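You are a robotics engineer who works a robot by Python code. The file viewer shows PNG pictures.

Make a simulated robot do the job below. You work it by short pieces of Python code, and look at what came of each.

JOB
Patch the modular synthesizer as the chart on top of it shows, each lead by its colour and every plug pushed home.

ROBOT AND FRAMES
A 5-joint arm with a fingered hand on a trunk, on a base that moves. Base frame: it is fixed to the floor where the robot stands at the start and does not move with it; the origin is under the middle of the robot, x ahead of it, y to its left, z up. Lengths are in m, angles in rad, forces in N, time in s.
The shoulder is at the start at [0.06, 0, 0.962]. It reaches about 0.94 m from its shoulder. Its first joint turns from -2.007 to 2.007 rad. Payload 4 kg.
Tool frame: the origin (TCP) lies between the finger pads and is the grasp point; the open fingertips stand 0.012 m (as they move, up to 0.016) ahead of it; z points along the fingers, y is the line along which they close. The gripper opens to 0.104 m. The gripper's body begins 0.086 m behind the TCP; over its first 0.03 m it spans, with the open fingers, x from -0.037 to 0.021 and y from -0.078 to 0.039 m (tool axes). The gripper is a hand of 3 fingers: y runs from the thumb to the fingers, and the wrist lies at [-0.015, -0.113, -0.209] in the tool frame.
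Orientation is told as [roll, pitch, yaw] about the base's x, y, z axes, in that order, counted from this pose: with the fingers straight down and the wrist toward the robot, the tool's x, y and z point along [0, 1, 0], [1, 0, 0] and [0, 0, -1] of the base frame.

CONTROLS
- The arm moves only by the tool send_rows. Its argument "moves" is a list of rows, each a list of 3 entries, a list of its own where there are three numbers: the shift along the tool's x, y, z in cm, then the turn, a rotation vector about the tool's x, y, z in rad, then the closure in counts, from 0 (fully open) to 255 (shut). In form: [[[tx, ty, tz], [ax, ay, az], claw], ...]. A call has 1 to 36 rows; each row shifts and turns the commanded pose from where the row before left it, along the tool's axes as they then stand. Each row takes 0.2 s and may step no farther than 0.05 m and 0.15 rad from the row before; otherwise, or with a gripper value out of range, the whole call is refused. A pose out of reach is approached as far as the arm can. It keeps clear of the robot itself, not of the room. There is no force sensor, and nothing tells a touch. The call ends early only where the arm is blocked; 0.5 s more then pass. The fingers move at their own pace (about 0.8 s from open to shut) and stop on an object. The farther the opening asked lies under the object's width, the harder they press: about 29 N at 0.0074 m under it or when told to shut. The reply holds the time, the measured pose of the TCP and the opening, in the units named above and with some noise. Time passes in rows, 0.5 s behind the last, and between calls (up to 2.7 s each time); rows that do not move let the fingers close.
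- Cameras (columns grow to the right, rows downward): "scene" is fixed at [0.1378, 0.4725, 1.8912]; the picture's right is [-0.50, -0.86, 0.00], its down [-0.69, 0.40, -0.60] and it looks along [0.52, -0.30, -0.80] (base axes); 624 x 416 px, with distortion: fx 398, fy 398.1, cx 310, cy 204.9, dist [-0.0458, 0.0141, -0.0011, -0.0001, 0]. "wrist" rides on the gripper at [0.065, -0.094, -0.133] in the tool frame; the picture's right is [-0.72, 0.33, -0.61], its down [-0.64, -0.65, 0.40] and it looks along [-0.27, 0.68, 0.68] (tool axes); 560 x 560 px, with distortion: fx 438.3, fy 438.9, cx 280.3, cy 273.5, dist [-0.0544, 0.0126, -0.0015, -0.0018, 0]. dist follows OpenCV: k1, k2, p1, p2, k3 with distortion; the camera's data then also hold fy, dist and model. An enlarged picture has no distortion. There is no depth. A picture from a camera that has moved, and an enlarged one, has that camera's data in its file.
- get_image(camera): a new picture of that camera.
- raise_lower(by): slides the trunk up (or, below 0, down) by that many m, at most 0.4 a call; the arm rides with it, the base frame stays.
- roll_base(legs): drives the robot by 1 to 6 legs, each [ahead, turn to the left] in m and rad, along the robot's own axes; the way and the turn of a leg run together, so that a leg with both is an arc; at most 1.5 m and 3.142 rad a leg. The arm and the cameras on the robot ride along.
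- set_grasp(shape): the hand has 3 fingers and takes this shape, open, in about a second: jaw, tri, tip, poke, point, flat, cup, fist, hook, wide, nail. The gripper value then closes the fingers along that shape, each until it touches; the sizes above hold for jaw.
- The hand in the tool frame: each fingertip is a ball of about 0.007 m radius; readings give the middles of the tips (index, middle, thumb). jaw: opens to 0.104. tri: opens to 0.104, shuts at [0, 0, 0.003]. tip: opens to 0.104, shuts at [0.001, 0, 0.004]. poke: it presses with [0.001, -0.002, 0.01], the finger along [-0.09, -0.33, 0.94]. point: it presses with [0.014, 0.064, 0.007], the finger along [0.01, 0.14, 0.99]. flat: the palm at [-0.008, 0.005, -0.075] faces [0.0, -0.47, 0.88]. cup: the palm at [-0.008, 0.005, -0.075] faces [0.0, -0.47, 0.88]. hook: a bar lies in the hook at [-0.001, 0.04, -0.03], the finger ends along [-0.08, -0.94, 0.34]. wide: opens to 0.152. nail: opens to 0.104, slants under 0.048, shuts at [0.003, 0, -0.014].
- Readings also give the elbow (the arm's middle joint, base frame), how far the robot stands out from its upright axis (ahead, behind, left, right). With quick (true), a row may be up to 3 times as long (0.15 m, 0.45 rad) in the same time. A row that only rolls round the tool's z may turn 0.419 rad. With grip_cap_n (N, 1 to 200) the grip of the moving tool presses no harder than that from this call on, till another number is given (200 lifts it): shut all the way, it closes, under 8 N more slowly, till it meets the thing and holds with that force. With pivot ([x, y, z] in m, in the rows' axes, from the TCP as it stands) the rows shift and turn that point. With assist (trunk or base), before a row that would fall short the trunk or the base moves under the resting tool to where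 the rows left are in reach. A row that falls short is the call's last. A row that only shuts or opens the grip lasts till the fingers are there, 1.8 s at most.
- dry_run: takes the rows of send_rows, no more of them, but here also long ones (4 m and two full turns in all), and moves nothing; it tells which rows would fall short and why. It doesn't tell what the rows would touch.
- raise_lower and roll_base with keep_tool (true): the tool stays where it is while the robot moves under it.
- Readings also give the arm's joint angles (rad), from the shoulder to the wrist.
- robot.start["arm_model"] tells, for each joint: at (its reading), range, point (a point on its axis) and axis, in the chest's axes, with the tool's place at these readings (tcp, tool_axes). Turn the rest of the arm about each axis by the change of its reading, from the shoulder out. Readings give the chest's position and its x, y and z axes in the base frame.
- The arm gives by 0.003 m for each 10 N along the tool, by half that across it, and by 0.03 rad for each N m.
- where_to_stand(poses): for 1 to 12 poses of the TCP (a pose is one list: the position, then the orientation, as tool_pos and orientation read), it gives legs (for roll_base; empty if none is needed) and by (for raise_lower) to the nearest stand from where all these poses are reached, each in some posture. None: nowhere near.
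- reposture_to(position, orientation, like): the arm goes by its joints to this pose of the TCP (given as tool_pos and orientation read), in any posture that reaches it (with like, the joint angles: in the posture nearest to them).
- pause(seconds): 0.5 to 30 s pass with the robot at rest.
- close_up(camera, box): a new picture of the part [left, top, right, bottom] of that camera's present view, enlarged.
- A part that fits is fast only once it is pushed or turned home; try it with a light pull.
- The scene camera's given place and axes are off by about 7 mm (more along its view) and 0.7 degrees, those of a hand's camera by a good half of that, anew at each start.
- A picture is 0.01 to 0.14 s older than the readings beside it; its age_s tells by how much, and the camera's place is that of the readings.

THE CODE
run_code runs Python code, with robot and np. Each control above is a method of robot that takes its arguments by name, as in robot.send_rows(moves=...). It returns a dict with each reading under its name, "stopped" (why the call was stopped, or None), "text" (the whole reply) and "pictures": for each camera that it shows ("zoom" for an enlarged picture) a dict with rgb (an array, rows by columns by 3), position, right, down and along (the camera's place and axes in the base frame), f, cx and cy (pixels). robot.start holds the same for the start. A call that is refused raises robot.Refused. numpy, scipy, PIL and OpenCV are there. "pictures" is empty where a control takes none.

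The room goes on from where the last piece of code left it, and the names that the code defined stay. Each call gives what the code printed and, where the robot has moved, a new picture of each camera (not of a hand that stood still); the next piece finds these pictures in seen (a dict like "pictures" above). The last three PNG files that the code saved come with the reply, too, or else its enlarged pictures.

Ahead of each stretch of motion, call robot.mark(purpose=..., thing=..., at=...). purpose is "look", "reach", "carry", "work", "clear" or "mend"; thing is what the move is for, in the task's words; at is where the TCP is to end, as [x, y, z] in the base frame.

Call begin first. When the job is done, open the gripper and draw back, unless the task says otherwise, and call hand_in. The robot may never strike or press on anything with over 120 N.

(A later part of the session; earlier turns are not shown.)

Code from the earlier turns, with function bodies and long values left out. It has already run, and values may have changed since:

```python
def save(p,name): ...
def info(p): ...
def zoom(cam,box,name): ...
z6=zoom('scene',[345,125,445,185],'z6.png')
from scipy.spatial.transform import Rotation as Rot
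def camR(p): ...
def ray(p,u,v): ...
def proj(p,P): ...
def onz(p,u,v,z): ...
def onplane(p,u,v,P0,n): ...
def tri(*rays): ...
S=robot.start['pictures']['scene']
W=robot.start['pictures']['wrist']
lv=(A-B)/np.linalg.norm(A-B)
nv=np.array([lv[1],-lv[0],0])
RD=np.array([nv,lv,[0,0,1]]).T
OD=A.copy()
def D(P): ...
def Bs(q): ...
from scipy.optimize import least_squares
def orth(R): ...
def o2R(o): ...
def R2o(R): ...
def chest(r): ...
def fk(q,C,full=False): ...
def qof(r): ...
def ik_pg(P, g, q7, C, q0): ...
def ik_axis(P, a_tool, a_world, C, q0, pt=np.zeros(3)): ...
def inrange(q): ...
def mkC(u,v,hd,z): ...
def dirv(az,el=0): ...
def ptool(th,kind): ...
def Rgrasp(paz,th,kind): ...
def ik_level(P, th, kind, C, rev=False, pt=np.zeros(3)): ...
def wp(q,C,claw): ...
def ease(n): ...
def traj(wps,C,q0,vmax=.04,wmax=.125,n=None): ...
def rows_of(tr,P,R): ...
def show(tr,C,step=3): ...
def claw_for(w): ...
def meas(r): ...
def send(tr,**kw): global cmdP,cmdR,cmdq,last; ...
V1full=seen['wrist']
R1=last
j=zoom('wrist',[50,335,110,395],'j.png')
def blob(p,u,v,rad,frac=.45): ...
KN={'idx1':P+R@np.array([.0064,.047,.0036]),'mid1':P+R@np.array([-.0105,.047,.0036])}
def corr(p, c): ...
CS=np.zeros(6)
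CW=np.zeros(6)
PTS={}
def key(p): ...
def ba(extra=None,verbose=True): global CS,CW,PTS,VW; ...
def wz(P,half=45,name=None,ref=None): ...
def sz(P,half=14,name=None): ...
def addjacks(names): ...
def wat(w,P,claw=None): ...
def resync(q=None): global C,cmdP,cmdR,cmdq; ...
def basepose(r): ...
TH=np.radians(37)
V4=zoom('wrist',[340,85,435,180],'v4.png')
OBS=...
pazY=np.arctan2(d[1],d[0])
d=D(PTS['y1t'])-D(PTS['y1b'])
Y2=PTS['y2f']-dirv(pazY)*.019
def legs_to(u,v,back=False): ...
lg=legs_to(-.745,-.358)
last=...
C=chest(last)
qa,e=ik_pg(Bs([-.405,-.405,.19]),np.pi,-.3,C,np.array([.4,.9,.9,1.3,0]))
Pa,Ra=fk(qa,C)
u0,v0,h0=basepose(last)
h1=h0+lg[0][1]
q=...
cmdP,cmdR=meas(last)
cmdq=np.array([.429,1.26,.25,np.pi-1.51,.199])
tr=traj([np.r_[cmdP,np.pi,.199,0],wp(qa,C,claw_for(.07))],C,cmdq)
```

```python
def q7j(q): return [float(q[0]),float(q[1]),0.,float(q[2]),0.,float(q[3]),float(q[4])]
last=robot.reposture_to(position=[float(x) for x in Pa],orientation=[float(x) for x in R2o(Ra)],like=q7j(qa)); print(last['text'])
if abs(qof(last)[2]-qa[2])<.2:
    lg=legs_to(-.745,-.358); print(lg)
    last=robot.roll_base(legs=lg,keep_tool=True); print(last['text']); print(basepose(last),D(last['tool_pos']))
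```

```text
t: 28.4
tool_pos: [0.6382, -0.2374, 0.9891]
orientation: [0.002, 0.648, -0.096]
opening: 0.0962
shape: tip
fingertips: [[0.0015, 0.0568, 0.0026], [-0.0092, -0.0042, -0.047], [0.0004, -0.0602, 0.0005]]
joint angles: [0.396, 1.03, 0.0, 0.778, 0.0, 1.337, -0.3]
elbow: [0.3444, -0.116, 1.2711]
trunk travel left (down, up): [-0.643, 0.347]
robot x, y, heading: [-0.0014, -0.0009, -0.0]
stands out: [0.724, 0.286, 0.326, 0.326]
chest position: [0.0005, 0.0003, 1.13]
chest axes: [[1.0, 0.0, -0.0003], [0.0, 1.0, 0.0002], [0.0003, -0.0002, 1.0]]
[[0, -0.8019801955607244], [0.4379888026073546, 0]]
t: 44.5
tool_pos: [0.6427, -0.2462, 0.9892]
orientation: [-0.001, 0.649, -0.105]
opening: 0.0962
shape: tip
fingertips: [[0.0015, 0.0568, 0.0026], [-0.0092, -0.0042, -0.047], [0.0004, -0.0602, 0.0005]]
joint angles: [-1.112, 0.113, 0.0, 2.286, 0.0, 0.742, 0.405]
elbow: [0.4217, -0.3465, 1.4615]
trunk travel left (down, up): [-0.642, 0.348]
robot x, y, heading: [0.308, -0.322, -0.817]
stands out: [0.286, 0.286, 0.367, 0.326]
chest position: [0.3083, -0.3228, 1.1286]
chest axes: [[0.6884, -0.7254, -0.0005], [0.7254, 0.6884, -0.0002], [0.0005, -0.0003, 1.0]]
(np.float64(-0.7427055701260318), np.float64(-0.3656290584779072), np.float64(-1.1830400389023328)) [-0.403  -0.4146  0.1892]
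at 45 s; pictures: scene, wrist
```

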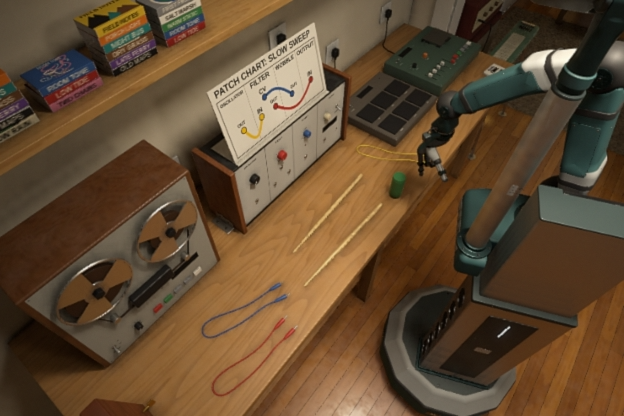

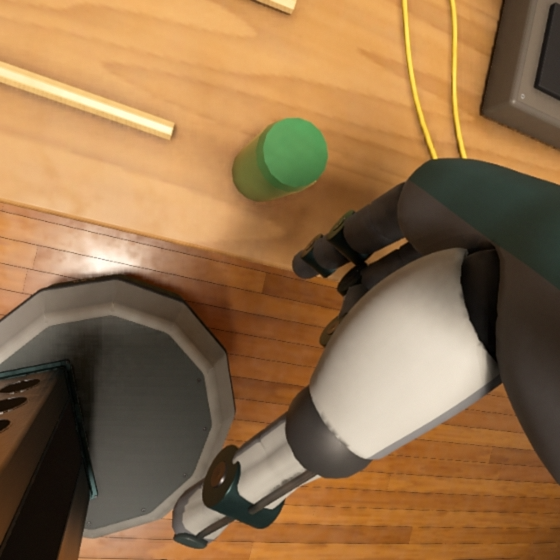

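```python
resync()
TIP=np.array([.001,0,.004])
def goodtr(tr):
    return all(inrange(t[3]) and t[3][2]>.45 for t in tr)
def dry(tr):
    t=robot.dry_run(moves=rows_of(tr,cmdP,cmdR))['text']; print(t.split('\n')[0]); return t.startswith('every row is in reach')
qy,paz,e=ik_level(Y2,TH,'B',C,rev=True,pt=TIP); print(qy,np.degrees(paz)-360,e)
qp,paz,e=ik_level(Y2+[0,0,.045],TH,'B',C,rev=True,pt=TIP); print(qp,np.degrees(paz)-360,e)
w0=wp(cmdq,C,claw_for(.096)); w2_=wp(qp,C,claw_for(.030))
w1_=w0+(w2_-w0)*.6; w1_[:3]=Bs([-.35,-.565,.155]); w1_[5]=claw_for(.04)
tr=traj([w0,w1_,w2_],C,cmdq,wmax=.135); print(len(tr)); show(tr,C)
ok=dry(tr) and goodtr(tr)
for z in (.95,1.0,1.05): 
    m=onz(S,472,243,z); print('mast',D(m),C[1].T@(m-C[0]))
qi,ei=ik_axis(PTS['osc']-nv*.06,ptool(TH,'B'),nv,C,np.array([-1.5,.8,1.5,.3,2.4])); print(qi,ei)
P_,R_=fk(qi,C); print(robot.where_to_stand(poses=[[float(x) for x in np.r_[P_,R2o(R_)]]])['text'])
```

```text
[-0.8182  1.381   0.8454  1.7939 -2.2443] -149.20807872103506 1.2295579569853892e-10
[-0.8183  1.2725  0.9268  1.8209 -2.2443] -149.20570582978786 8.276047579540339e-09
22
tcp [-0.4016 -0.4195  0.1902] wrist [-0.3732 -0.4486  0.4252] cam [-0.3672 -0.3631  0.3526] q [-1.1   0.13  2.27  0.76  0.37] 24
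tcp [-0.3929 -0.461   0.1874] wrist [-0.3299 -0.4869  0.416 ] cam [-0.3559 -0.4013  0.3481] q [-1.01  0.26  2.12  0.9   0.  ] 67
tcp [-0.3797 -0.5061  0.1787] wrist [-0.2801 -0.5288  0.3942] cam [-0.3433 -0.4524  0.3416] q [-0.94  0.44  1.93  1.06 -0.44] 110
tcp [-0.3643 -0.5419  0.1665] wrist [-0.2373 -0.5611  0.3675] cam [-0.3282 -0.5043  0.3339] q [-0.9   0.6   1.74  1.22 -0.86] 141
tcp [-0.3465 -0.5697  0.1518] wrist [-0.1997 -0.5856  0.3391] cam [-0.3067 -0.5563  0.3221] q [-0.87  0.75  1.56  1.38 -1.26] 159
tcp [-0.3268 -0.5934  0.1227] wrist [-0.1655 -0.6097  0.2976] cam [-0.2775 -0.6106  0.2901] q [-0.85  0.93  1.36  1.54 -1.65] 172
tcp [-0.3056 -0.6131  0.0806] wrist [-0.1337 -0.6349  0.2445] cam [-0.2421 -0.6629  0.2363] q [-0.83  1.14  1.11  1.71 -2.04] 180
tcp [-0.2935 -0.6215  0.0561] wrist [-0.1169 -0.6483  0.2142] cam [-0.2212 -0.6878  0.2015] q [-0.82  1.27  0.93  1.82 -2.24] 181
every row is in reach
mast [-0.6102 -0.2904  0.15  ] [-0.0195  0.1515 -0.1786]
mast [-0.6106 -0.2517  0.2   ] [-0.0553  0.166  -0.1286]
mast [-0.611  -0.2131  0.25  ] [-0.0912  0.1805 -0.0786]
[-1.6654  1.0152  1.2972  0.2536  2.5605] 4.12200140799543e-13
legs: [[0.0, -1.571], [-0.075, 0.0], [0.0, 1.571]]
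by: 0.0
at 47 s; pictures: scene, wrist
```

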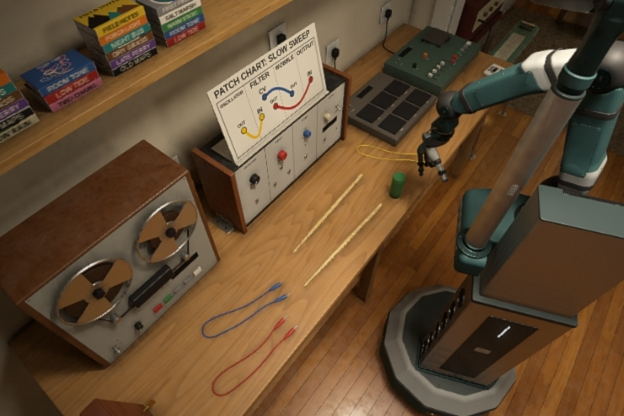

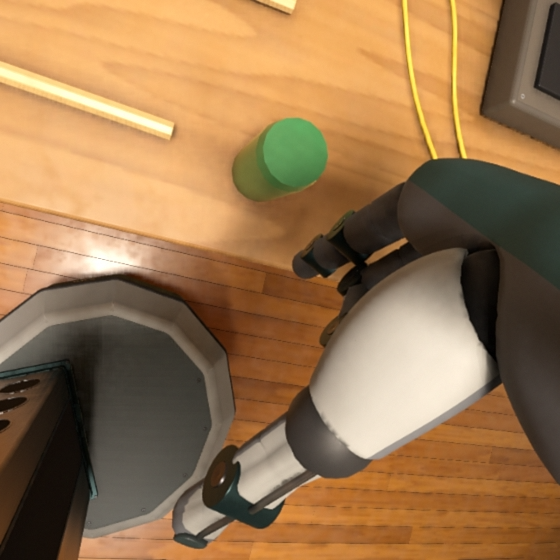

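```python
def dryq(qs):
    rows=[];P,R=cmdP,cmdR
    tr_=[(*fk(q,C),100,q) for q in qs]
    return robot.dry_run(moves=rows_of(tr_,cmdP,cmdR))['text'].split('\n')[0]
for n in ('osc','fin'):
  for du in (.05,.02):
    qi,ei=ik_axis(PTS[n]-nv*du,ptool(TH,'B'),nv,C,np.array([-1.5,.8,1.5,.3,2.4]))
    print(n,du,qi.round(2),dryq([cmdq+(qi-cmdq)*t for t in np.linspace(0,1,31)[1:]]))
```

```text
osc 0.05 [-1.66  1.04  1.25  0.28  2.55] every row is in reach
osc 0.02 [-1.64  1.12  1.07  0.38  2.53] every row is in reach
fin 0.05 [-1.54  0.95  1.4   0.24  2.42] every row is in reach
fin 0.02 [-1.53  1.03  1.25  0.33  2.4 ] every row is in reach
at 50 s; pictures: scene, wrist
```

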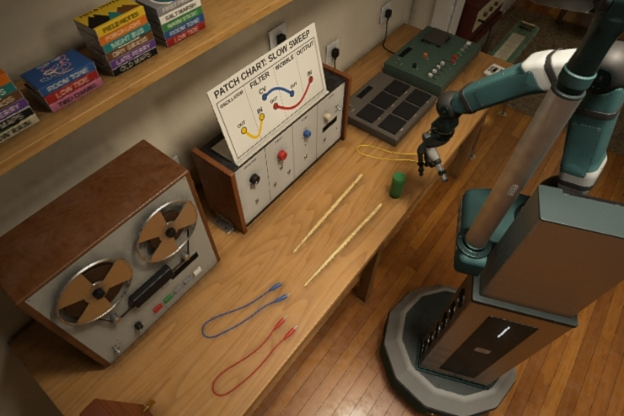

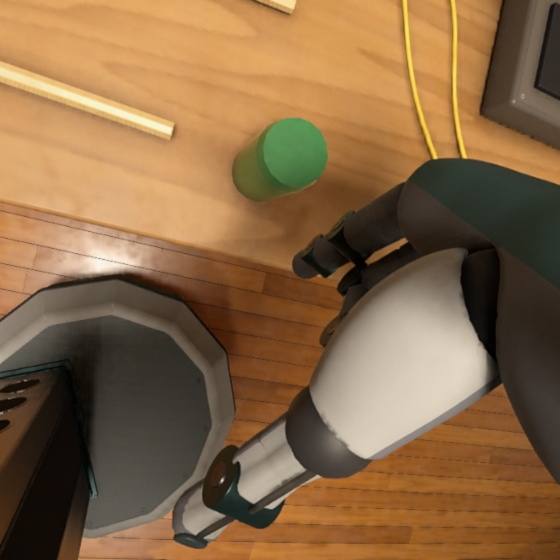

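```python
robot.mark(purpose='reach',thing='first plug of the yellow lead',at=[float(x) for x in fk(qy,C)[0]])
r=send(tr); print(r['fingertips'],r['joint angles'])
V5=wz(Y2,70,'v5.png'); print(proj(corr(V5,CW),[PTS['y2t'],PTS['y2f'],PTS['y2b'],PTS['y1t'],PTS['y1f'],PTS['y1b']]))
S5=sz(cmdP,22,'s5.png')
```

```text
stopped None t 55.2 tcp [-0.2938 -0.6203  0.0555] err mm [-0.4  1.2 -0.6] rot [0.    0.005 0.004] open 0.0305
[[0.0003, 0.0222, 0.0032], [-0.0092, -0.0042, -0.047], [-0.0004, -0.0227, 0.0036]] [-0.819, 1.269, 0.0, 0.937, 0.0, 1.815, -2.239]
[[-684.7311  909.9999]
 [-595.2634  928.9251]
 [-303.325  1053.8862]
 [-861.7815 1197.0899]
 [-757.7821 1219.8461]
 [-428.1316 1381.259 ]]
at 55 s; pictures: scene, wrist, v5.png, s5.png
```

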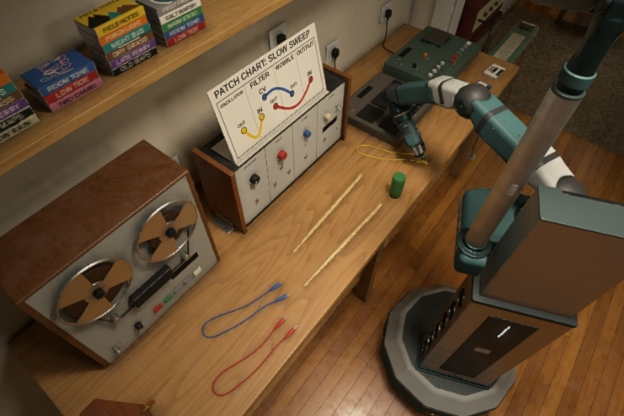

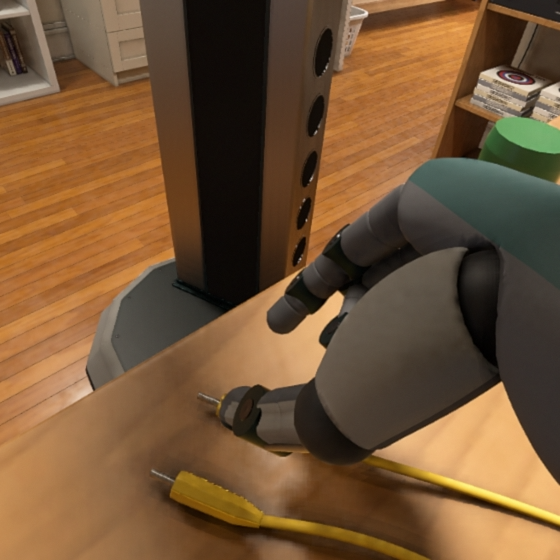

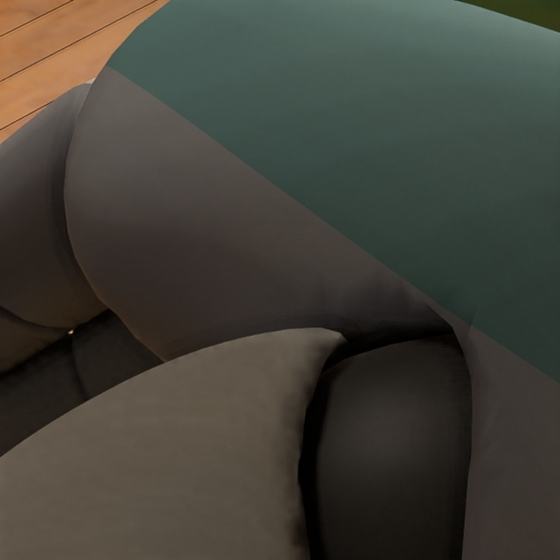

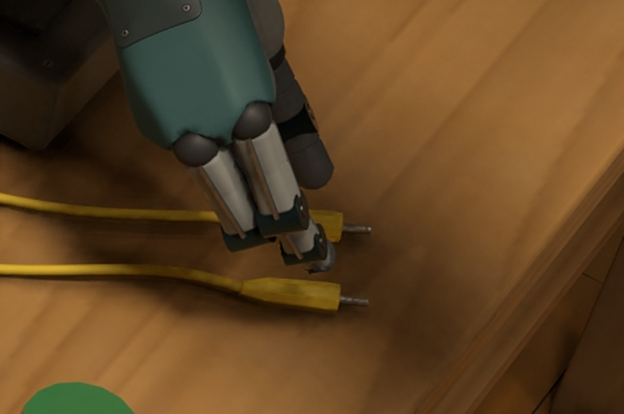

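```python
def wref(): return robot.get_image(camera='wrist')['pictures']['wrist']
def wz(P,half=45,name=None,ref=None):
    ref=ref or last['pictures'].get('wrist') or wref(); u,v=proj(corr(ref,CW),P); u=float(np.clip(u,half,560-half));v=float(np.clip(v,half,560-half))
    p=robot.close_up(camera='wrist',box=[u-half,v-half,u+half,v+half])['pictures']['zoom']
    if name: save(p,name)
    return p
print(last['pictures'].keys())
V5=zoom('wrist',[135,380,295,540],'v5.png'); print(proj(corr(V5,CW),[PTS['y2t'],PTS['y2f'],PTS['y2b'],PTS['y1t'],PTS['y1f'],PTS['y1b']]))
P,R=meas(last); tips=[P+R@np.array(t) for t in last['fingertips']]
print('scene tips',proj(corr(S5,CS),tips))
V5b=zoom('wrist',[240,270,330,360],'v5b.png'); print('wrist idx',proj(corr(V5b,CW),tips[0]),V5b['f']*.007/np.linalg.norm(tips[0]-V5b['position']))
print(R.T@(V5['position']-P))
```

```text
dict_keys([])
[[248.98    57.609 ]
 [326.8275  74.0762]
 [580.8487 182.8073]
 [ 94.9251 307.4116]
 [185.4169 327.2122]
 [472.2521 467.6606]]
scene tips [[315.3122 256.8727]
 [234.2652 134.5763]
 [311.5977 176.1491]]
wrist idx [310.4956 309.6934] 99.67519545719637
[ 0.0667 -0.0944 -0.1324]
at 55 s; pictures: v5.png, v5b.png
```

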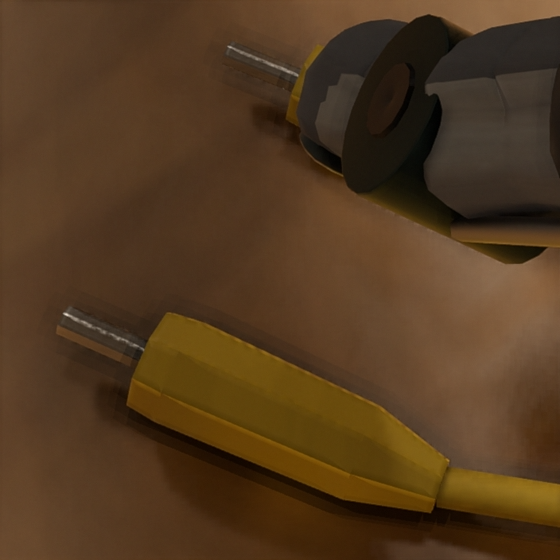

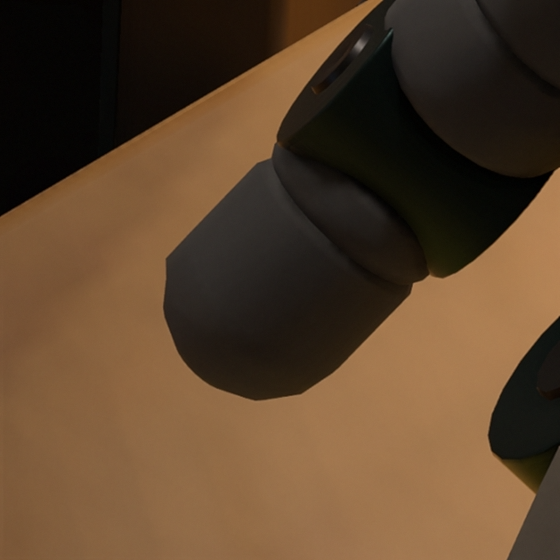

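```python
for rr,pp in ((robot.start,W),(R1,V1full),(R1,j),(last,V5),(last,seen['wrist']),(last,wref())):
    P,R=meas(rr); print(R.T@(pp['position']-P),(R.T@camR(pp)).T.ravel(),pp['age_s'])
V5=zoom('wrist',[135,380,295,540],'v5.png'); print(info(V5))
print(robot.get_image(camera='wrist').keys())
```

```text
[ 0.0643 -0.0944 -0.1336] [-0.7221  0.3242 -0.6111 -0.6376 -0.6548  0.4059 -0.2685  0.6827  0.6795] 0.096
[ 0.0641 -0.0933 -0.1334] [-0.7175  0.3267 -0.6153 -0.6421 -0.6528  0.4021 -0.2702  0.6835  0.678 ] 0.079
[ 0.0641 -0.0933 -0.1334] [-0.7175  0.3267 -0.6153 -0.6421 -0.6528  0.4021 -0.2702  0.6835  0.678 ] 0.079
[ 0.0667 -0.0944 -0.1324] [-0.7188  0.3263 -0.6139 -0.6415 -0.6516  0.4049 -0.2679  0.6848  0.6776] 0.081
[ 0.0667 -0.0944 -0.1324] [-0.7188  0.3263 -0.6139 -0.6415 -0.6516  0.4049 -0.2679  0.6848  0.6776] 0.081
[ 0.0667 -0.0944 -0.1324] [-0.7188  0.3263 -0.6139 -0.6415 -0.6516  0.4049 -0.2679  0.6848  0.6776] 0.081
{'position': array([ 0.9088, -0.4362,  1.0015]), 'right': array([0.3308, 0.9423, 0.0518]), 'down': array([ 0.6768, -0.1987, -0.7089]), 'along': array([-0.6576,  0.2696, -0.7034]), 'f': 1475.2, 'cx': 504.3, 'cy': -359.7, 'age_s': 0.081}
dict_keys(['stopped', 'text', 'taken', 'pictures'])
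at 55 s; pictures: v5.png
```

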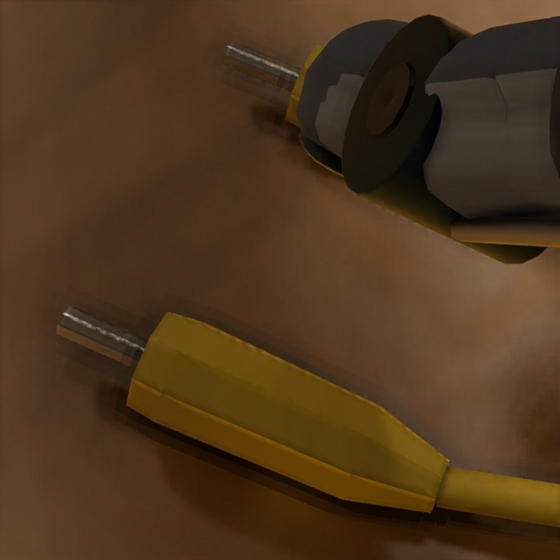

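```python
last=robot.pause(seconds=.8)
V5=zoom('wrist',[135,380,295,540],'v5.png'); print(info(V5)); P,R=meas(last); print(D(P),R.T@(V5['position']-P),last['fingertips'],last['joint angles'])
print(proj(corr(V5,CW),[PTS['y2t'],PTS['y2f'],PTS['y2b'],PTS['y1t'],PTS['y1f'],PTS['y1b']]))
S5=sz(cmdP,14,'s5.png'); tips=[P+R@np.array(t) for t in last['fingertips']]
print('scene tips',proj(corr(S5,CS),tips), S5['f']*.007/1.45, proj(corr(S5,CS),[PTS['y2t'],PTS['y2f'],PTS['y2b']]))
```

```text
{'position': array([ 0.909 , -0.4361,  1.0013]), 'right': array([0.3304, 0.9424, 0.0521]), 'down': array([ 0.6767, -0.198 , -0.7092]), 'along': array([-0.658 ,  0.2696, -0.7031]), 'f': 1475.2, 'cx': 504.3, 'cy': -359.7, 'age_s': 0.08}
[-0.2936 -0.6202  0.0553] [ 0.0668 -0.0945 -0.1323] [[0.0003, 0.0222, 0.0032], [-0.0092, -0.0042, -0.047], [-0.0004, -0.0227, 0.0036]] [-0.819, 1.271, 0.0, 0.935, 0.0, 1.817, -2.239]
[[247.7725  56.4831]
 [325.6136  72.9742]
 [579.6168 181.8439]
 [ 93.3327 306.0575]
 [183.8235 325.8924]
 [470.648  466.5375]]
scene tips [[317.624  285.1152]
 [190.0324  93.1106]
 [311.4388 158.2097]] 28.13324137931035 [[402.5343 360.7625]
 [356.8359 351.3582]
 [202.6993 334.8883]]
at 56 s; pictures: scene, wrist, v5.png, s5.png
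```

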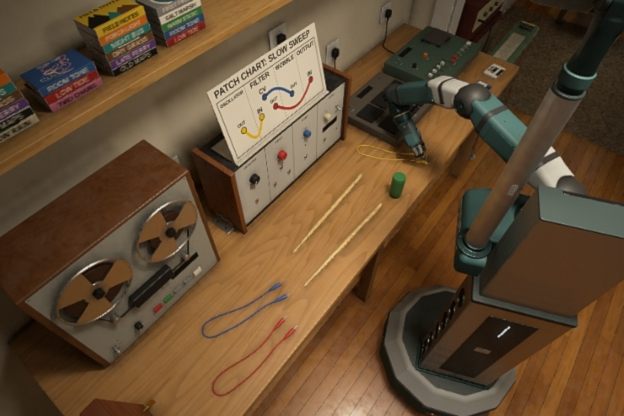

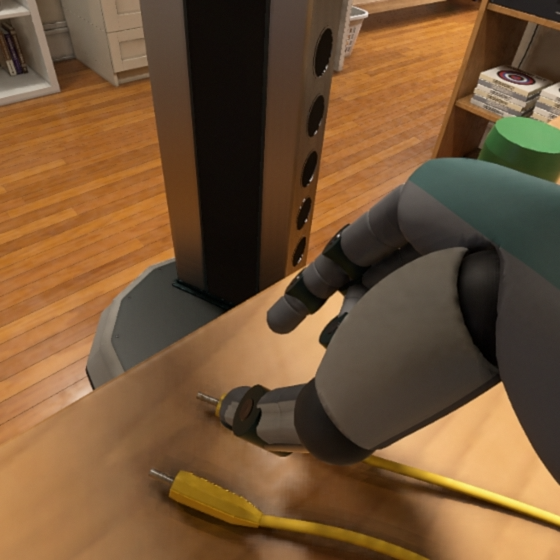

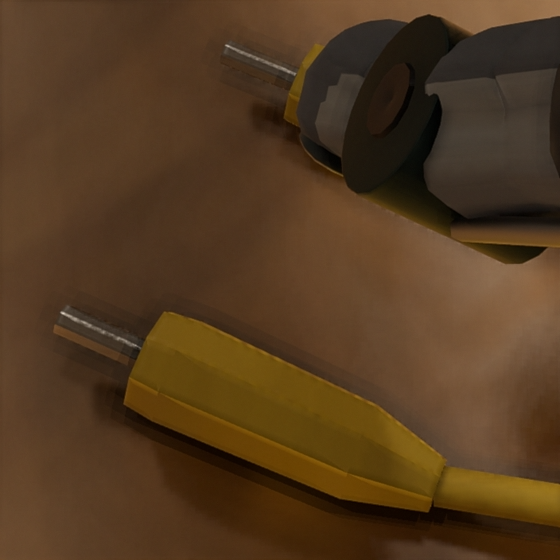

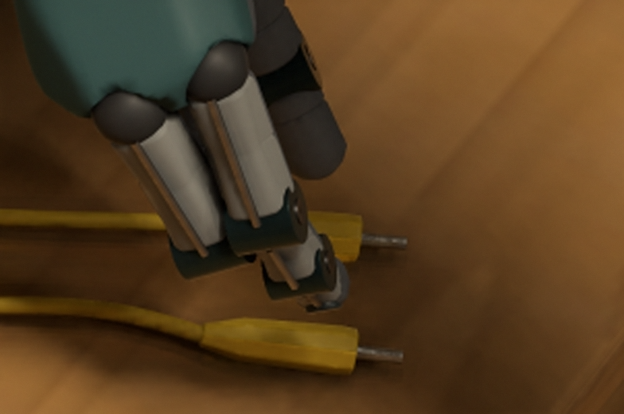

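```python
TM=np.array([.065,-.094,-.133])
RM=orth(sum(meas(rr)[1].T@camR(pp) for rr,pp in ((robot.start,W),(R1,V1full),(last,V5)))); 
def toolpic(p):
    R=orth(camR(p))@RM.T; return np.array(p['position'])-R@TM,R
P,R=toolpic(V1full); KN['idx1']=P+R@np.array([.0064,.047,.0036]); KN['mid1']=P+R@np.array([-.0105,.047,.0036])
P,R=toolpic(V5); print(D(P),D(fk(qof(last),chest(last))[0]),D(meas(last)[0]),D(cmdP))
KN['idx5']=P+R@np.array([.0006,.0223,.0035]); KN['thb5']=P+R@np.array([0,-.0227,.0035])
V5b=zoom('wrist',[240,270,330,360],'v5b.png')
OBS=[o for o in OBS if not (o[0][0]=='y' and o[1]=='s' and o[0]!='y1b')]
OBS+=[('y1f','w',V5,144,358,.001),('y1b','w',V5,437,485,.001),('y1t','w',V5,60,319,.001),('y2t','w',V5,223,53,.001),
      ('y2f','s',S5,356,352,.0003),('y2t','s',S5,403,357,.0003),('y2b','s',S5,203,335,.0003),('y1f','s',S5,361,239,.0003),('y1t','s',S5,407,243,.0003),
      ('idx5','w',V5b,263,300,.004),('thb5','s',S5,312,145,.001),('idx5','s',S5,322,285,.001)]
def ex(pts):
    ys=[pts[n][2] for n in pts if len(n)==3 and n[0] in 'yrb' and n[1] in '12']; js=[pts[n][2] for n in ('osc','fin','fout','wout','oin')]
    return np.r_[(np.array(ys)-np.mean(ys))/.0004,(np.array(js)-np.mean(js))/.0003]
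ba(ex); print(VW[key(V5)])
```

```text
[-0.2951 -0.6213  0.056 ] [-0.2951 -0.6201  0.0554] [-0.2936 -0.6202  0.0553] [-0.2935 -0.6215  0.0561]
cost 15.804176320950424 CS [ 0.001  -0.0005 -0.0003  0.0075 -0.0026 -0.0079] CW [-0.0013  0.0026  0.0025  0.0035  0.0049 -0.0044] sdW [0.0007 0.0007 0.0015 0.0021 0.0023 0.0024]
big []
btn [-0.0299  0.2228  0.0645] [6.8 1.9 7.7]
fcv [ 0.0062 -0.188   0.135 ] [1.5 0.6 1.3]
fin [ 0.0056 -0.1519  0.0849] [1.5 0.6 1.5]
fout [ 0.0068 -0.224   0.0849] [1.6 0.7 1.5]
gtop [-0.0555 -0.1752  0.096 ] [1.8 0.7 2.1]
idx1 [-0.0956 -0.2458  0.1625] [0.6 0.5 0.6]
idx5 [-0.3087 -0.6034  0.0534] [0.6 0.6 0.6]
mid1 [-0.1066 -0.2512  0.1504] [0.6 0.5 0.6]
oin [ 0.0103 -0.4245  0.0849] [1.6 1.  1.5]
osc [ 0.0041 -0.0638  0.0849] [1.6 0.7 1.5]
post [-0.0402  0.2366  0.1754] [4.9 1.4 4.8]
screw [-0.0137  0.1537  0.0075] [6.4 1.6 7.7]
thb5 [-0.2851 -0.642   0.0535] [0.7 0.7 0.7]
wout [ 0.0084 -0.3142  0.0849] [1.6 0.8 1.5]
y1b [-0.2619 -0.6507  0.006 ] [0.7 0.6 0.9]
y1f [-0.2953 -0.67    0.0072] [0.7 0.7 0.9]
y1t [-0.3055 -0.6756  0.0074] [0.7 0.8 0.9]
y2b [-0.2805 -0.6153  0.0068] [0.7 0.6 1. ]
y2f [-0.3139 -0.6345  0.0068] [0.6 0.7 1. ]
y2t [-0.3242 -0.64    0.0069] [0.6 0.6 0.9]
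panel yaw 0.3832915282330884 0.3660400389023329
[-0.     -0.0001  0.      0.0001  0.     -0.0001]
at 56 s; pictures: v5b.png
```

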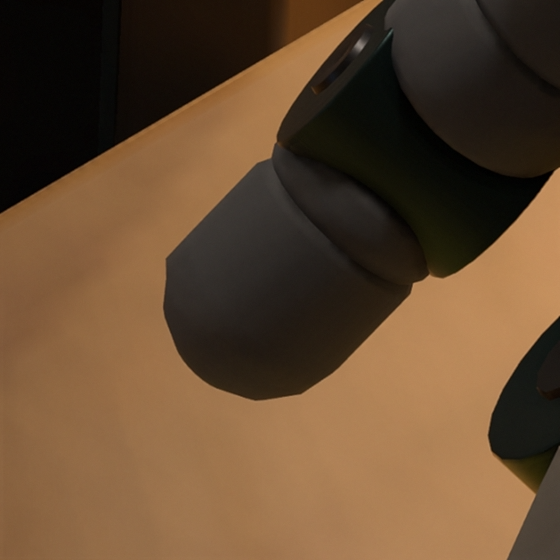

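```python
ZT=OD[2]+0.0013
TIP=np.array([.0003,0,.0035])
d=D(PTS['y2t'])-D(PTS['y2b']); pazY=np.arctan2(d[1],d[0]); print(np.degrees(pazY))
tgt=PTS['y2f']-dirv(pazY)*.019; tgt[2]=ZT+.0063
P,R=toolpic(V5); delta=tgt-(P+R@TIP); print(RD.T@delta)
qy,paz,e=ik_level(cmdP+cmdR@TIP+delta,TH,'B',C,rev=True,pt=TIP); print(np.degrees(paz)-360,e)
tr=traj([wp(cmdq,C,claw_for(.030)),wp(qy,C,claw_for(.026))],C,cmdq,vmax=.013); print(len(tr))
r=send(tr); print(r['fingertips'])
V6=zoom('wrist',[185,290,345,450],'v6.png'); P,R=toolpic(V6); print('pic tip',D(P+R@TIP),'target',D(tgt))
S6=sz(cmdP,14,'s6.png')
```

```text
-150.52918483214788
[-0.0002 -0.0027 -0.0458]
-149.52152561037815 2.6228353110458774e-10
5
stopped None t 57.6 tcp [-0.2938 -0.6226  0.0113] err mm [-0.1  1.5  1. ] rot [0.004 0.003 0.003] open 0.0281
[[0.0012, 0.0204, 0.0039], [-0.0092, -0.0042, -0.047], [0.0006, -0.0204, 0.0029]]
pic tip [-0.2954 -0.6257  0.0091] target [-0.2973 -0.6251  0.0076]
at 58 s; pictures: scene, wrist, v6.png, s6.png
```

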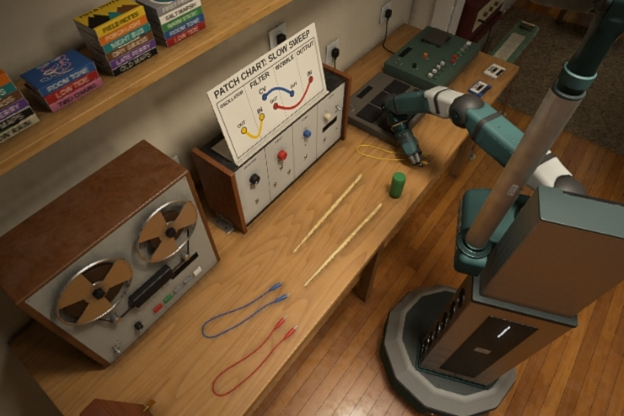

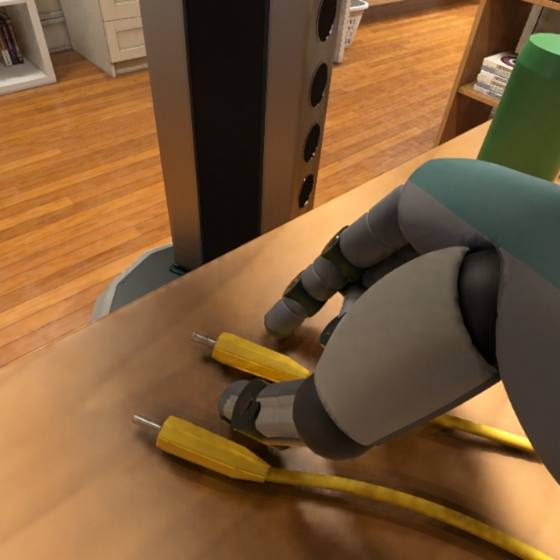

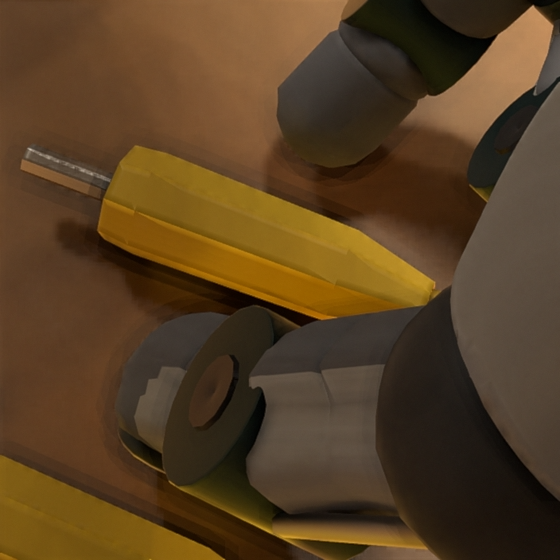

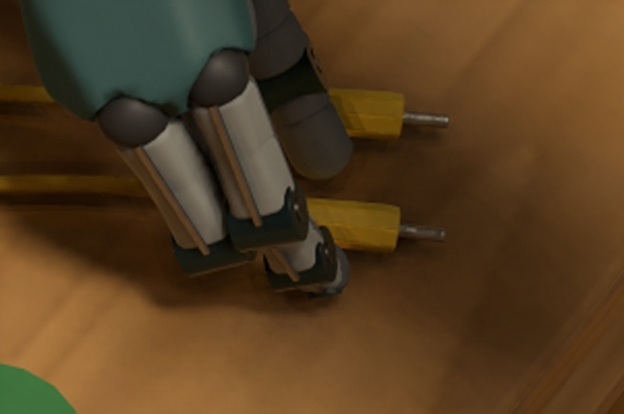

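```python
r=send([(cmdP,cmdR,255,cmdq)],grip_cap_n=20); print(r['fingertips'])
V7a=zoom('wrist',[185,290,345,450],'v7a.png')
robot.mark(purpose='carry',thing='first plug of the yellow lead to FILTER IN',at=[float(x) for x in PTS['fin']-nv*.02])
w0=wp(cmdq,C,255)
tr=traj([w0,wat(w0,w0[:3]+[0,0,.03])],C,cmdq,vmax=.011)
r=send(tr); print(r['fingertips'])
V7=zoom('wrist',[185,290,345,450],'v7.png'); S7=sz(cmdP,14,'s7.png')
```

```text
stopped None t 58.3 tcp [-0.2926 -0.6239  0.0119] err mm [1.  0.2 1.6] rot [0.001 0.003 0.   ] open 0.0103
[[0.0014, 0.0106, 0.0038], [-0.0092, -0.0042, -0.047], [0.0019, -0.0146, 0.0027]]
stopped None t 59.7 tcp [-0.2935 -0.6231  0.0385] err mm [ 0.2  1.1 -1.8] rot [-0.001  0.     0.001] open 0.0046
[[0.0008, 0.0066, 0.004], [-0.0092, -0.0038, -0.056], [0.0002, -0.0119, 0.0036]]
at 60 s; pictures: scene, wrist, v7a.png, v7.png, s7.png
```

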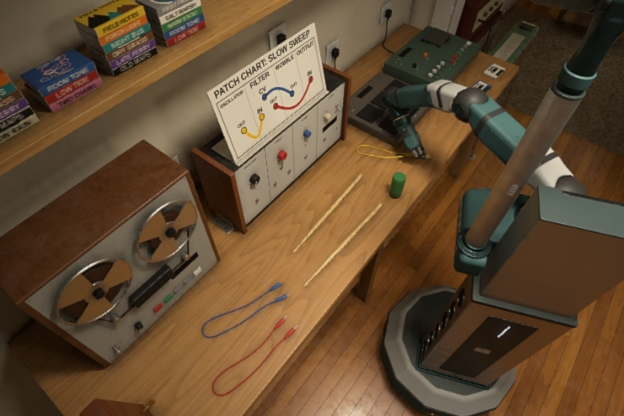

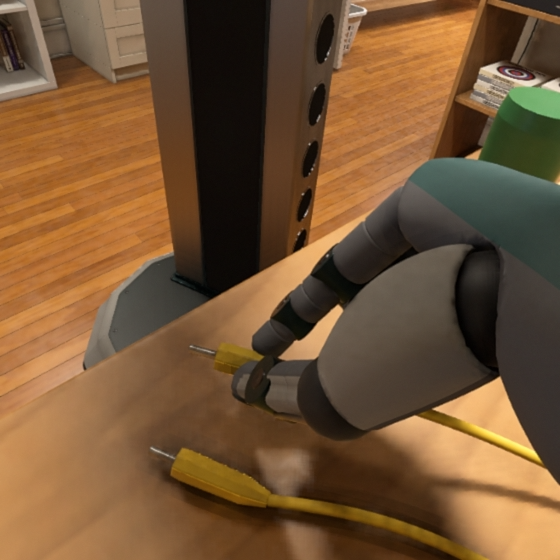

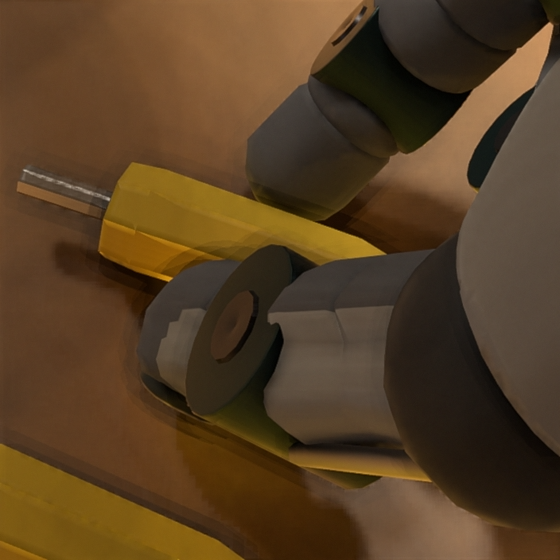

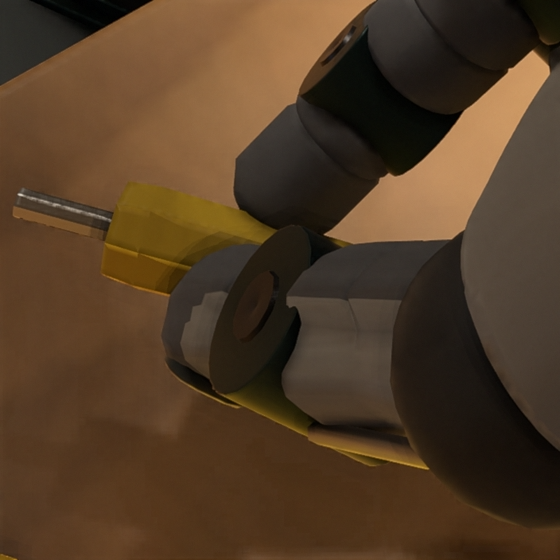

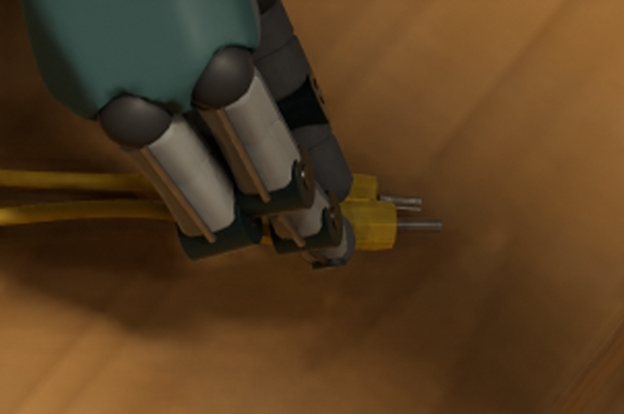

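```python
def inhand(pw,ps,wt,wf,st=None,sf=None):
    P,R=toolpic(pw); cw=corr(pw,CW)
    if ps is not None:
        cs=corr(ps,CS)
        T,e1=tri(ray(cw,*wt),ray(cs,*st)); F,e2=tri(ray(cw,*wf),ray(cs,*sf))
        t,f=R.T@(T-P),R.T@(F-P); a_=(t-f)/np.linalg.norm(t-f)
        print('tri: tip',t,'front',f,'len',np.linalg.norm(t-f),'axis',a_,e1,e2)
    for y in (-.004,-.0026,-.001,0.001):
        t=R.T@(onplane(cw,*wt,P+R[:,1]*y,R[:,1])-P); f=R.T@(onplane(cw,*wf,P+R[:,1]*y,R[:,1])-P); a_=(t-f)/np.linalg.norm(t-f)
        off=np.array([.0005,y,.0038])-f
        print('y',y,'tip',t,'front',f,'len',round(np.linalg.norm(t-f),4),'theta',round(np.degrees(np.arctan2(a_[2],abs(a_[0]))),1),'tips along',round(off@a_,4),'off axis',(off-a_*(off@a_)))
inhand(V7,S7,(17,202),(116,227),(441,226),(396,225))
inhand(V7a,None,(20,179),(116,209))
inhand(V6,None,(24,157),(116,189))
P,R=toolpic(V7)
print(proj(corr(V7,CW),[P+R@np.array(t) for t in last['fingertips']]),proj(corr(S7,CS),[P+R@np.array(t) for t in last['fingertips']]))
```

```text
tri: tip [ 0.0224 -0.0044  0.0246] front [ 0.013  -0.0031  0.0178] len 0.011633285712354608 axis [ 0.8076 -0.1082  0.5797] [0.0003, 0.0003] [0.0001, 0.0001]
y -0.004 tip [ 0.0225 -0.004   0.0254] front [ 0.0134 -0.004   0.0164] len 0.0128 theta 44.5 tips along -0.018 off axis [-0.0001 -0.      0.0001]
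y -0.0026 tip [ 0.0219 -0.0026  0.0278] front [ 0.0126 -0.0026  0.0186] len 0.013 theta 44.5 tips along -0.019 off axis [ 0.0014 -0.     -0.0015]
y -0.001 tip [ 0.0212 -0.001   0.0305] front [ 0.0117 -0.001   0.0212] len 0.0133 theta 44.5 tips along -0.0202 off axis [ 0.0032  0.     -0.0032]
y 0.001 tip [0.0203 0.001  0.0339] front [0.0106 0.001  0.0244] len 0.0135 theta 44.5 tips along -0.0217 off axis [ 0.0053  0.     -0.0054]
y -0.004 tip [ 0.0248 -0.004   0.021 ] front [ 0.0154 -0.004   0.0134] len 0.012 theta 38.8 tips along -0.0177 off axis [-0.0012  0.      0.0015]
y -0.0026 tip [ 0.0242 -0.0026  0.0233] front [ 0.0147 -0.0026  0.0156] len 0.0122 theta 38.8 tips along -0.0185 off axis [ 0.0002 -0.     -0.0002]
y -0.001 tip [ 0.0235 -0.001   0.0259] front [ 0.0138 -0.001   0.0181] len 0.0124 theta 38.8 tips along -0.0194 off axis [ 0.0018 -0.     -0.0022]
y 0.001 tip [0.0227 0.001  0.0293] front [0.0128 0.001  0.0213] len 0.0127 theta 38.8 tips along -0.0205 off axis [ 0.0037 -0.     -0.0046]
y -0.004 tip [ 0.0269 -0.004   0.0168] front [ 0.0176 -0.004   0.0102] len 0.0113 theta 35.4 tips along -0.0177 off axis [-0.0027 -0.      0.0038]
y -0.0026 tip [ 0.0263 -0.0026  0.019 ] front [ 0.0169 -0.0026  0.0124] len 0.0115 theta 35.4 tips along -0.0184 off axis [-0.0015  0.      0.002 ]
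y -0.001 tip [ 0.0256 -0.001   0.0216] front [ 0.0161 -0.001   0.0149] len 0.0117 theta 35.4 tips along -0.0191 off axis [-0.  0.  0.]
y 0.001 tip [0.0248 0.001  0.0248] front [0.0151 0.001  0.0179] len 0.0119 theta 35.4 tips along -0.0201 off axis [ 0.0018 -0.     -0.0025]
[[291.6376 190.8297]
 [749.0141 147.995 ]
 [238.9831 323.6993]] [[326.7707 234.5366]
 [183.0732  65.4625]
 [322.2436 181.8879]]
at 60 s; pictures: none, as the robot has not moved
```

```python
last=robot.pause(seconds=1.5); print(last['t'],last['opening'],last['fingertips'])
V8=zoom('wrist',[185,290,345,450],'v8.png'); S8=sz(cmdP,14,'s8.png')
```

```text
61.2 0.0039 [[0.0008, 0.0066, 0.004], [-0.0092, -0.0019, -0.0586], [0.0023, -0.0121, 0.0029]]
at 61 s; pictures: scene, wrist, v8.png, s8.png
```

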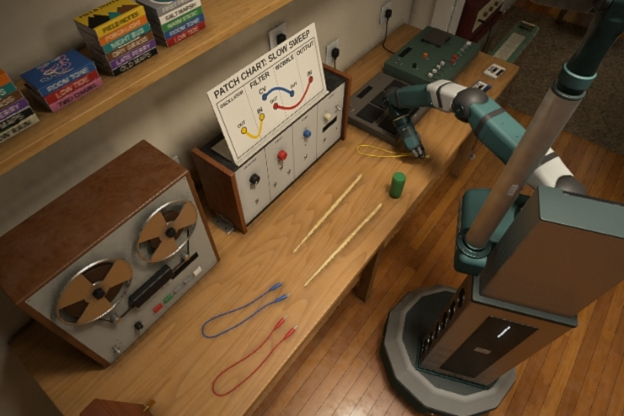

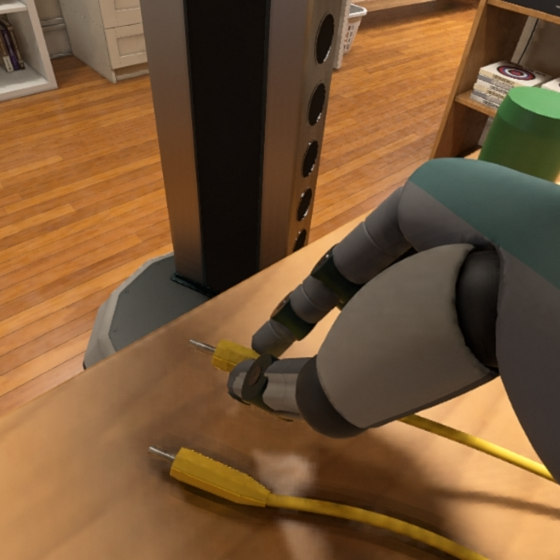

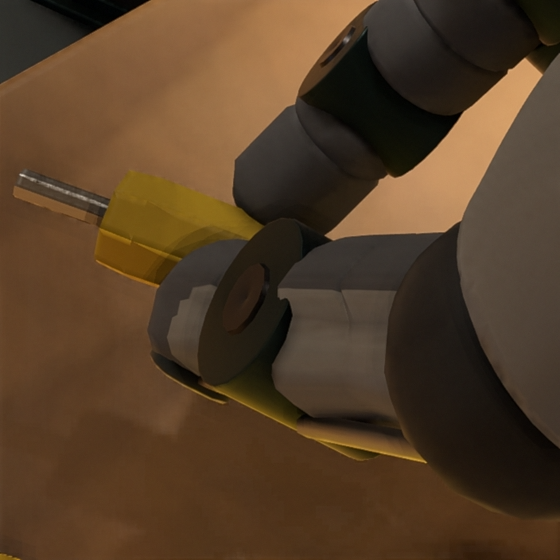

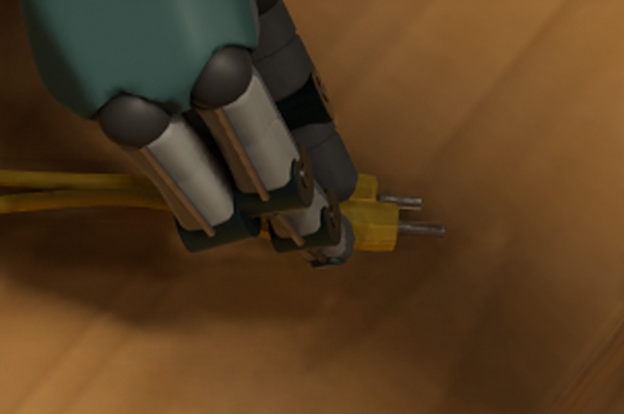

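```python
inhand(V8,S8,(18,183),(112,216),(444,230),(397,227))
last=robot.pause(seconds=2); print(last['t'],last['opening'],last['fingertips'])
V9=zoom('wrist',[185,290,345,450],'v9.png'); S9=sz(cmdP,14,'s9.png')
```

```text
tri: tip [ 0.0234 -0.0024  0.0245] front [ 0.0137 -0.0022  0.0179] len 0.011715670521255479 axis [ 0.8291 -0.0171  0.5589] [0.0004, 0.0004] [0.0002, 0.0002]
y -0.004 tip [ 0.0245 -0.004   0.0219] front [ 0.0149 -0.004   0.0151] len 0.0118 theta 35.4 tips along -0.0183 off axis [ 0.0005 -0.     -0.0007]
y -0.0026 tip [ 0.0239 -0.0026  0.0242] front [ 0.0141 -0.0026  0.0173] len 0.012 theta 35.4 tips along -0.0189 off axis [ 0.0018  0.     -0.0025]
y -0.001 tip [ 0.0232 -0.001   0.0269] front [ 0.0133 -0.001   0.0199] len 0.0122 theta 35.4 tips along -0.0197 off axis [ 0.0033 -0.     -0.0046]
y 0.001 tip [0.0224 0.001  0.0303] front [0.0122 0.001  0.0231] len 0.0125 theta 35.4 tips along -0.0207 off axis [ 0.0052 -0.     -0.0073]
63.2 0.0039 [[0.0008, 0.0066, 0.004], [-0.0092, -0.0019, -0.0586], [0.0023, -0.0121, 0.0029]]
at 63 s; pictures: scene, wrist, v9.png, s9.png
```

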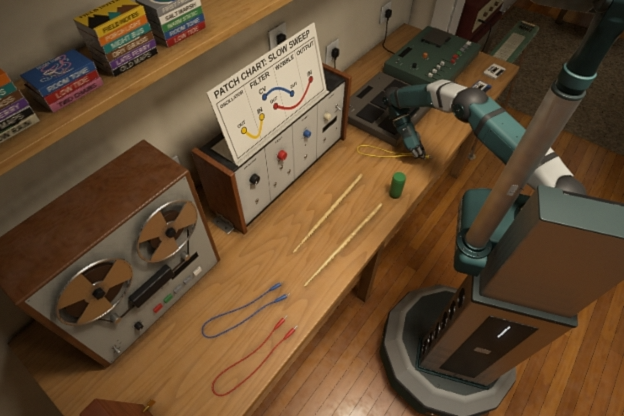

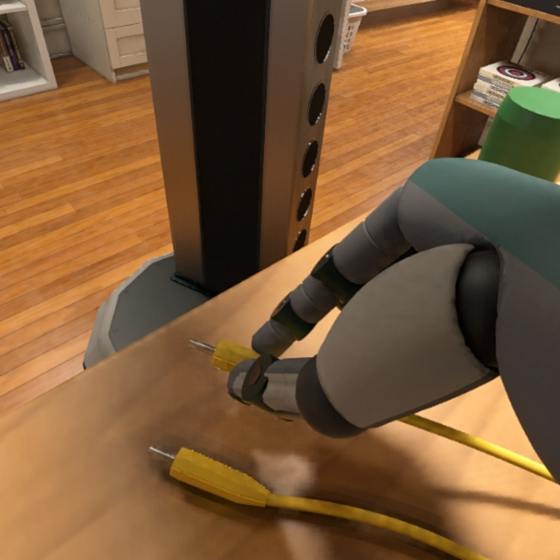

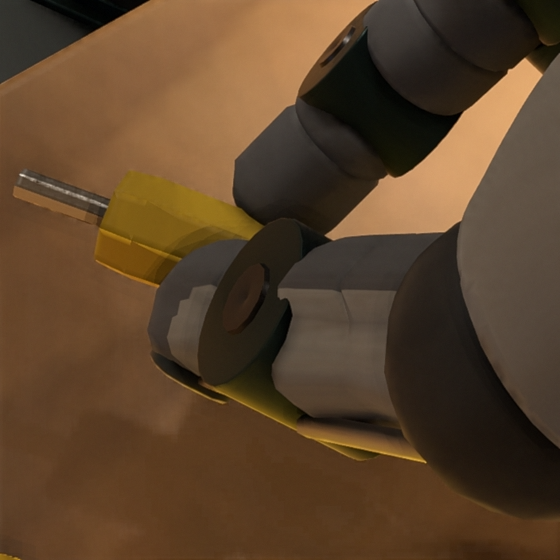

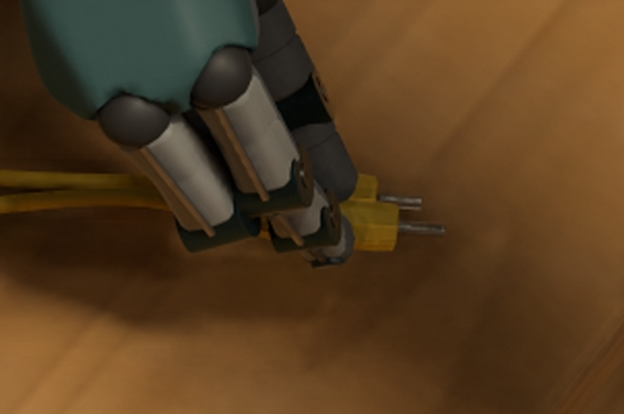

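```python
pts=[(448,204),(380,202),(320,198),(260,184),(200,165),(140,150),(105,147),(82,157),(75,173),(86,193),(120,207),(190,224),(260,236),(330,239),(390,238),(420,243),(445,250)]
Q=np.array([onz(corr(z6,CS),u,v,ZT+.002) for u,v in pts]); print('cord',np.linalg.norm(np.diff(Q,axis=0),axis=1).sum())
Sc=corr(S,CS)
for uu in (-.05,0,.05,.1,.15): print('shelf edge if u',uu,[D(onplane(Sc,a_,b_,Bs([uu,0,0]),nv)) for a_,b_ in [(0,172),(150,82),(283,2)]])
print('wall',D(onz(Sc,8,340,ZT)),D(onz(Sc,410,24,ZT)),'chart top',D(onplane(Sc,206,92,Bs([0,-.01,0]),lv)))
C=chest(last)
def W_(u,v,z,gam,q7,claw=255): return np.r_[Bs([u,v,z]),np.pi-np.radians(gam),q7,claw]
w0=wp(cmdq,C,255)
wps=[w0,W_(-.28,-.615,.20,-28,-1.1),W_(-.27,-.625,.38,5,.2),W_(-.26,-.63,.575,35,1.4)]
tr=traj(wps,C,cmdq,wmax=.135); print(len(tr)); show(tr,C); print(dry(tr),goodtr(tr))
```

```text
cord 0.4887379881569007
shelf edge if u -0.05 [array([-0.05  ,  0.4265,  0.684 ]), array([-0.05  ,  0.1662,  0.6863]), array([-0.05  , -0.173 ,  0.6945])]
shelf edge if u 0 [array([-0.    ,  0.4257,  0.648 ]), array([-0.    ,  0.1424,  0.6506]), array([-0.    , -0.2267,  0.6595])]
shelf edge if u 0.05 [array([0.05  , 0.4248, 0.6121]), array([0.05  , 0.1187, 0.6149]), array([ 0.05  , -0.2803,  0.6245])]
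shelf edge if u 0.1 [array([0.1   , 0.4239, 0.5762]), array([0.1   , 0.0949, 0.5792]), array([ 0.1   , -0.334 ,  0.5896])]
shelf edge if u 0.15 [array([0.15  , 0.4231, 0.5403]), array([0.15  , 0.0711, 0.5435]), array([ 0.15  , -0.3876,  0.5546])]
wall [0.2553 0.6929 0.0013] [ 0.2568 -1.4872  0.0013] chart top [ 0.0596 -0.01    0.5109]
34
tcp [-0.2948 -0.6238  0.045 ] wrist [-0.1189 -0.6507  0.2038] cam [-0.224  -0.6881  0.192 ] q [-0.81  1.3   0.91  1.81 -2.21] 255
tcp [-0.2903 -0.6198  0.0857] wrist [-0.1204 -0.6409  0.2517] cam [-0.2308 -0.6603  0.2456] q [-0.83  1.18  1.    1.74 -1.92] 255
tcp [-0.285  -0.616   0.1379] wrist [-0.1267 -0.6358  0.3152] cam [-0.2382 -0.6259  0.3066] q [-0.83  1.04  1.09  1.67 -1.55] 255
tcp [-0.2808 -0.6148  0.1881] wrist [-0.1394 -0.6386  0.3786] cam [-0.2421 -0.5982  0.3583] q [-0.82  0.9   1.15  1.61 -1.19] 255
tcp [-0.2778 -0.6164  0.2357] wrist [-0.1601 -0.646   0.4411] cam [-0.2426 -0.5797  0.4036] q [-0.8   0.77  1.2   1.55 -0.84] 255
tcp [-0.2753 -0.6193  0.2811] wrist [-0.1896 -0.6523  0.5012] cam [-0.2411 -0.5694  0.4457] q [-0.77  0.64  1.26  1.48 -0.5 ] 255
tcp [-0.2729 -0.6224  0.3267] wrist [-0.2258 -0.6543  0.5583] cam [-0.239  -0.5666  0.4894] q [-0.74  0.5   1.32  1.4  -0.17] 255
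tcp [-0.2703 -0.6248  0.375 ] wrist [-0.2659 -0.6502  0.612 ] cam [-0.2385 -0.57    0.5384] q [-0.71  0.36  1.38  1.33  0.17] 255
tcp [-0.2674 -0.6265  0.4275] wrist [-0.3074 -0.6398  0.6622] cam [-0.2429 -0.578   0.5942] q [-0.69  0.22  1.42  1.27  0.51] 255
tcp [-0.2645 -0.628   0.4836] wrist [-0.3485 -0.6241  0.7068] cam [-0.2557 -0.5888  0.6543] q [-0.68  0.1   1.45  1.21  0.86] 255
tcp [-0.2616 -0.6294  0.5425] wrist [-0.3855 -0.6054  0.7448] cam [-0.2775 -0.5999  0.7146] q [-0.68 -0.01  1.47  1.15  1.21] 255
tcp [-0.26  -0.63   0.575] wrist [-0.4029 -0.595   0.7627] cam [-0.2924 -0.6054  0.7456] q [-0.68 -0.06  1.47  1.12  1.4 ] 255
every row is in reach
True True
at 63 s; pictures: scene, wrist
```

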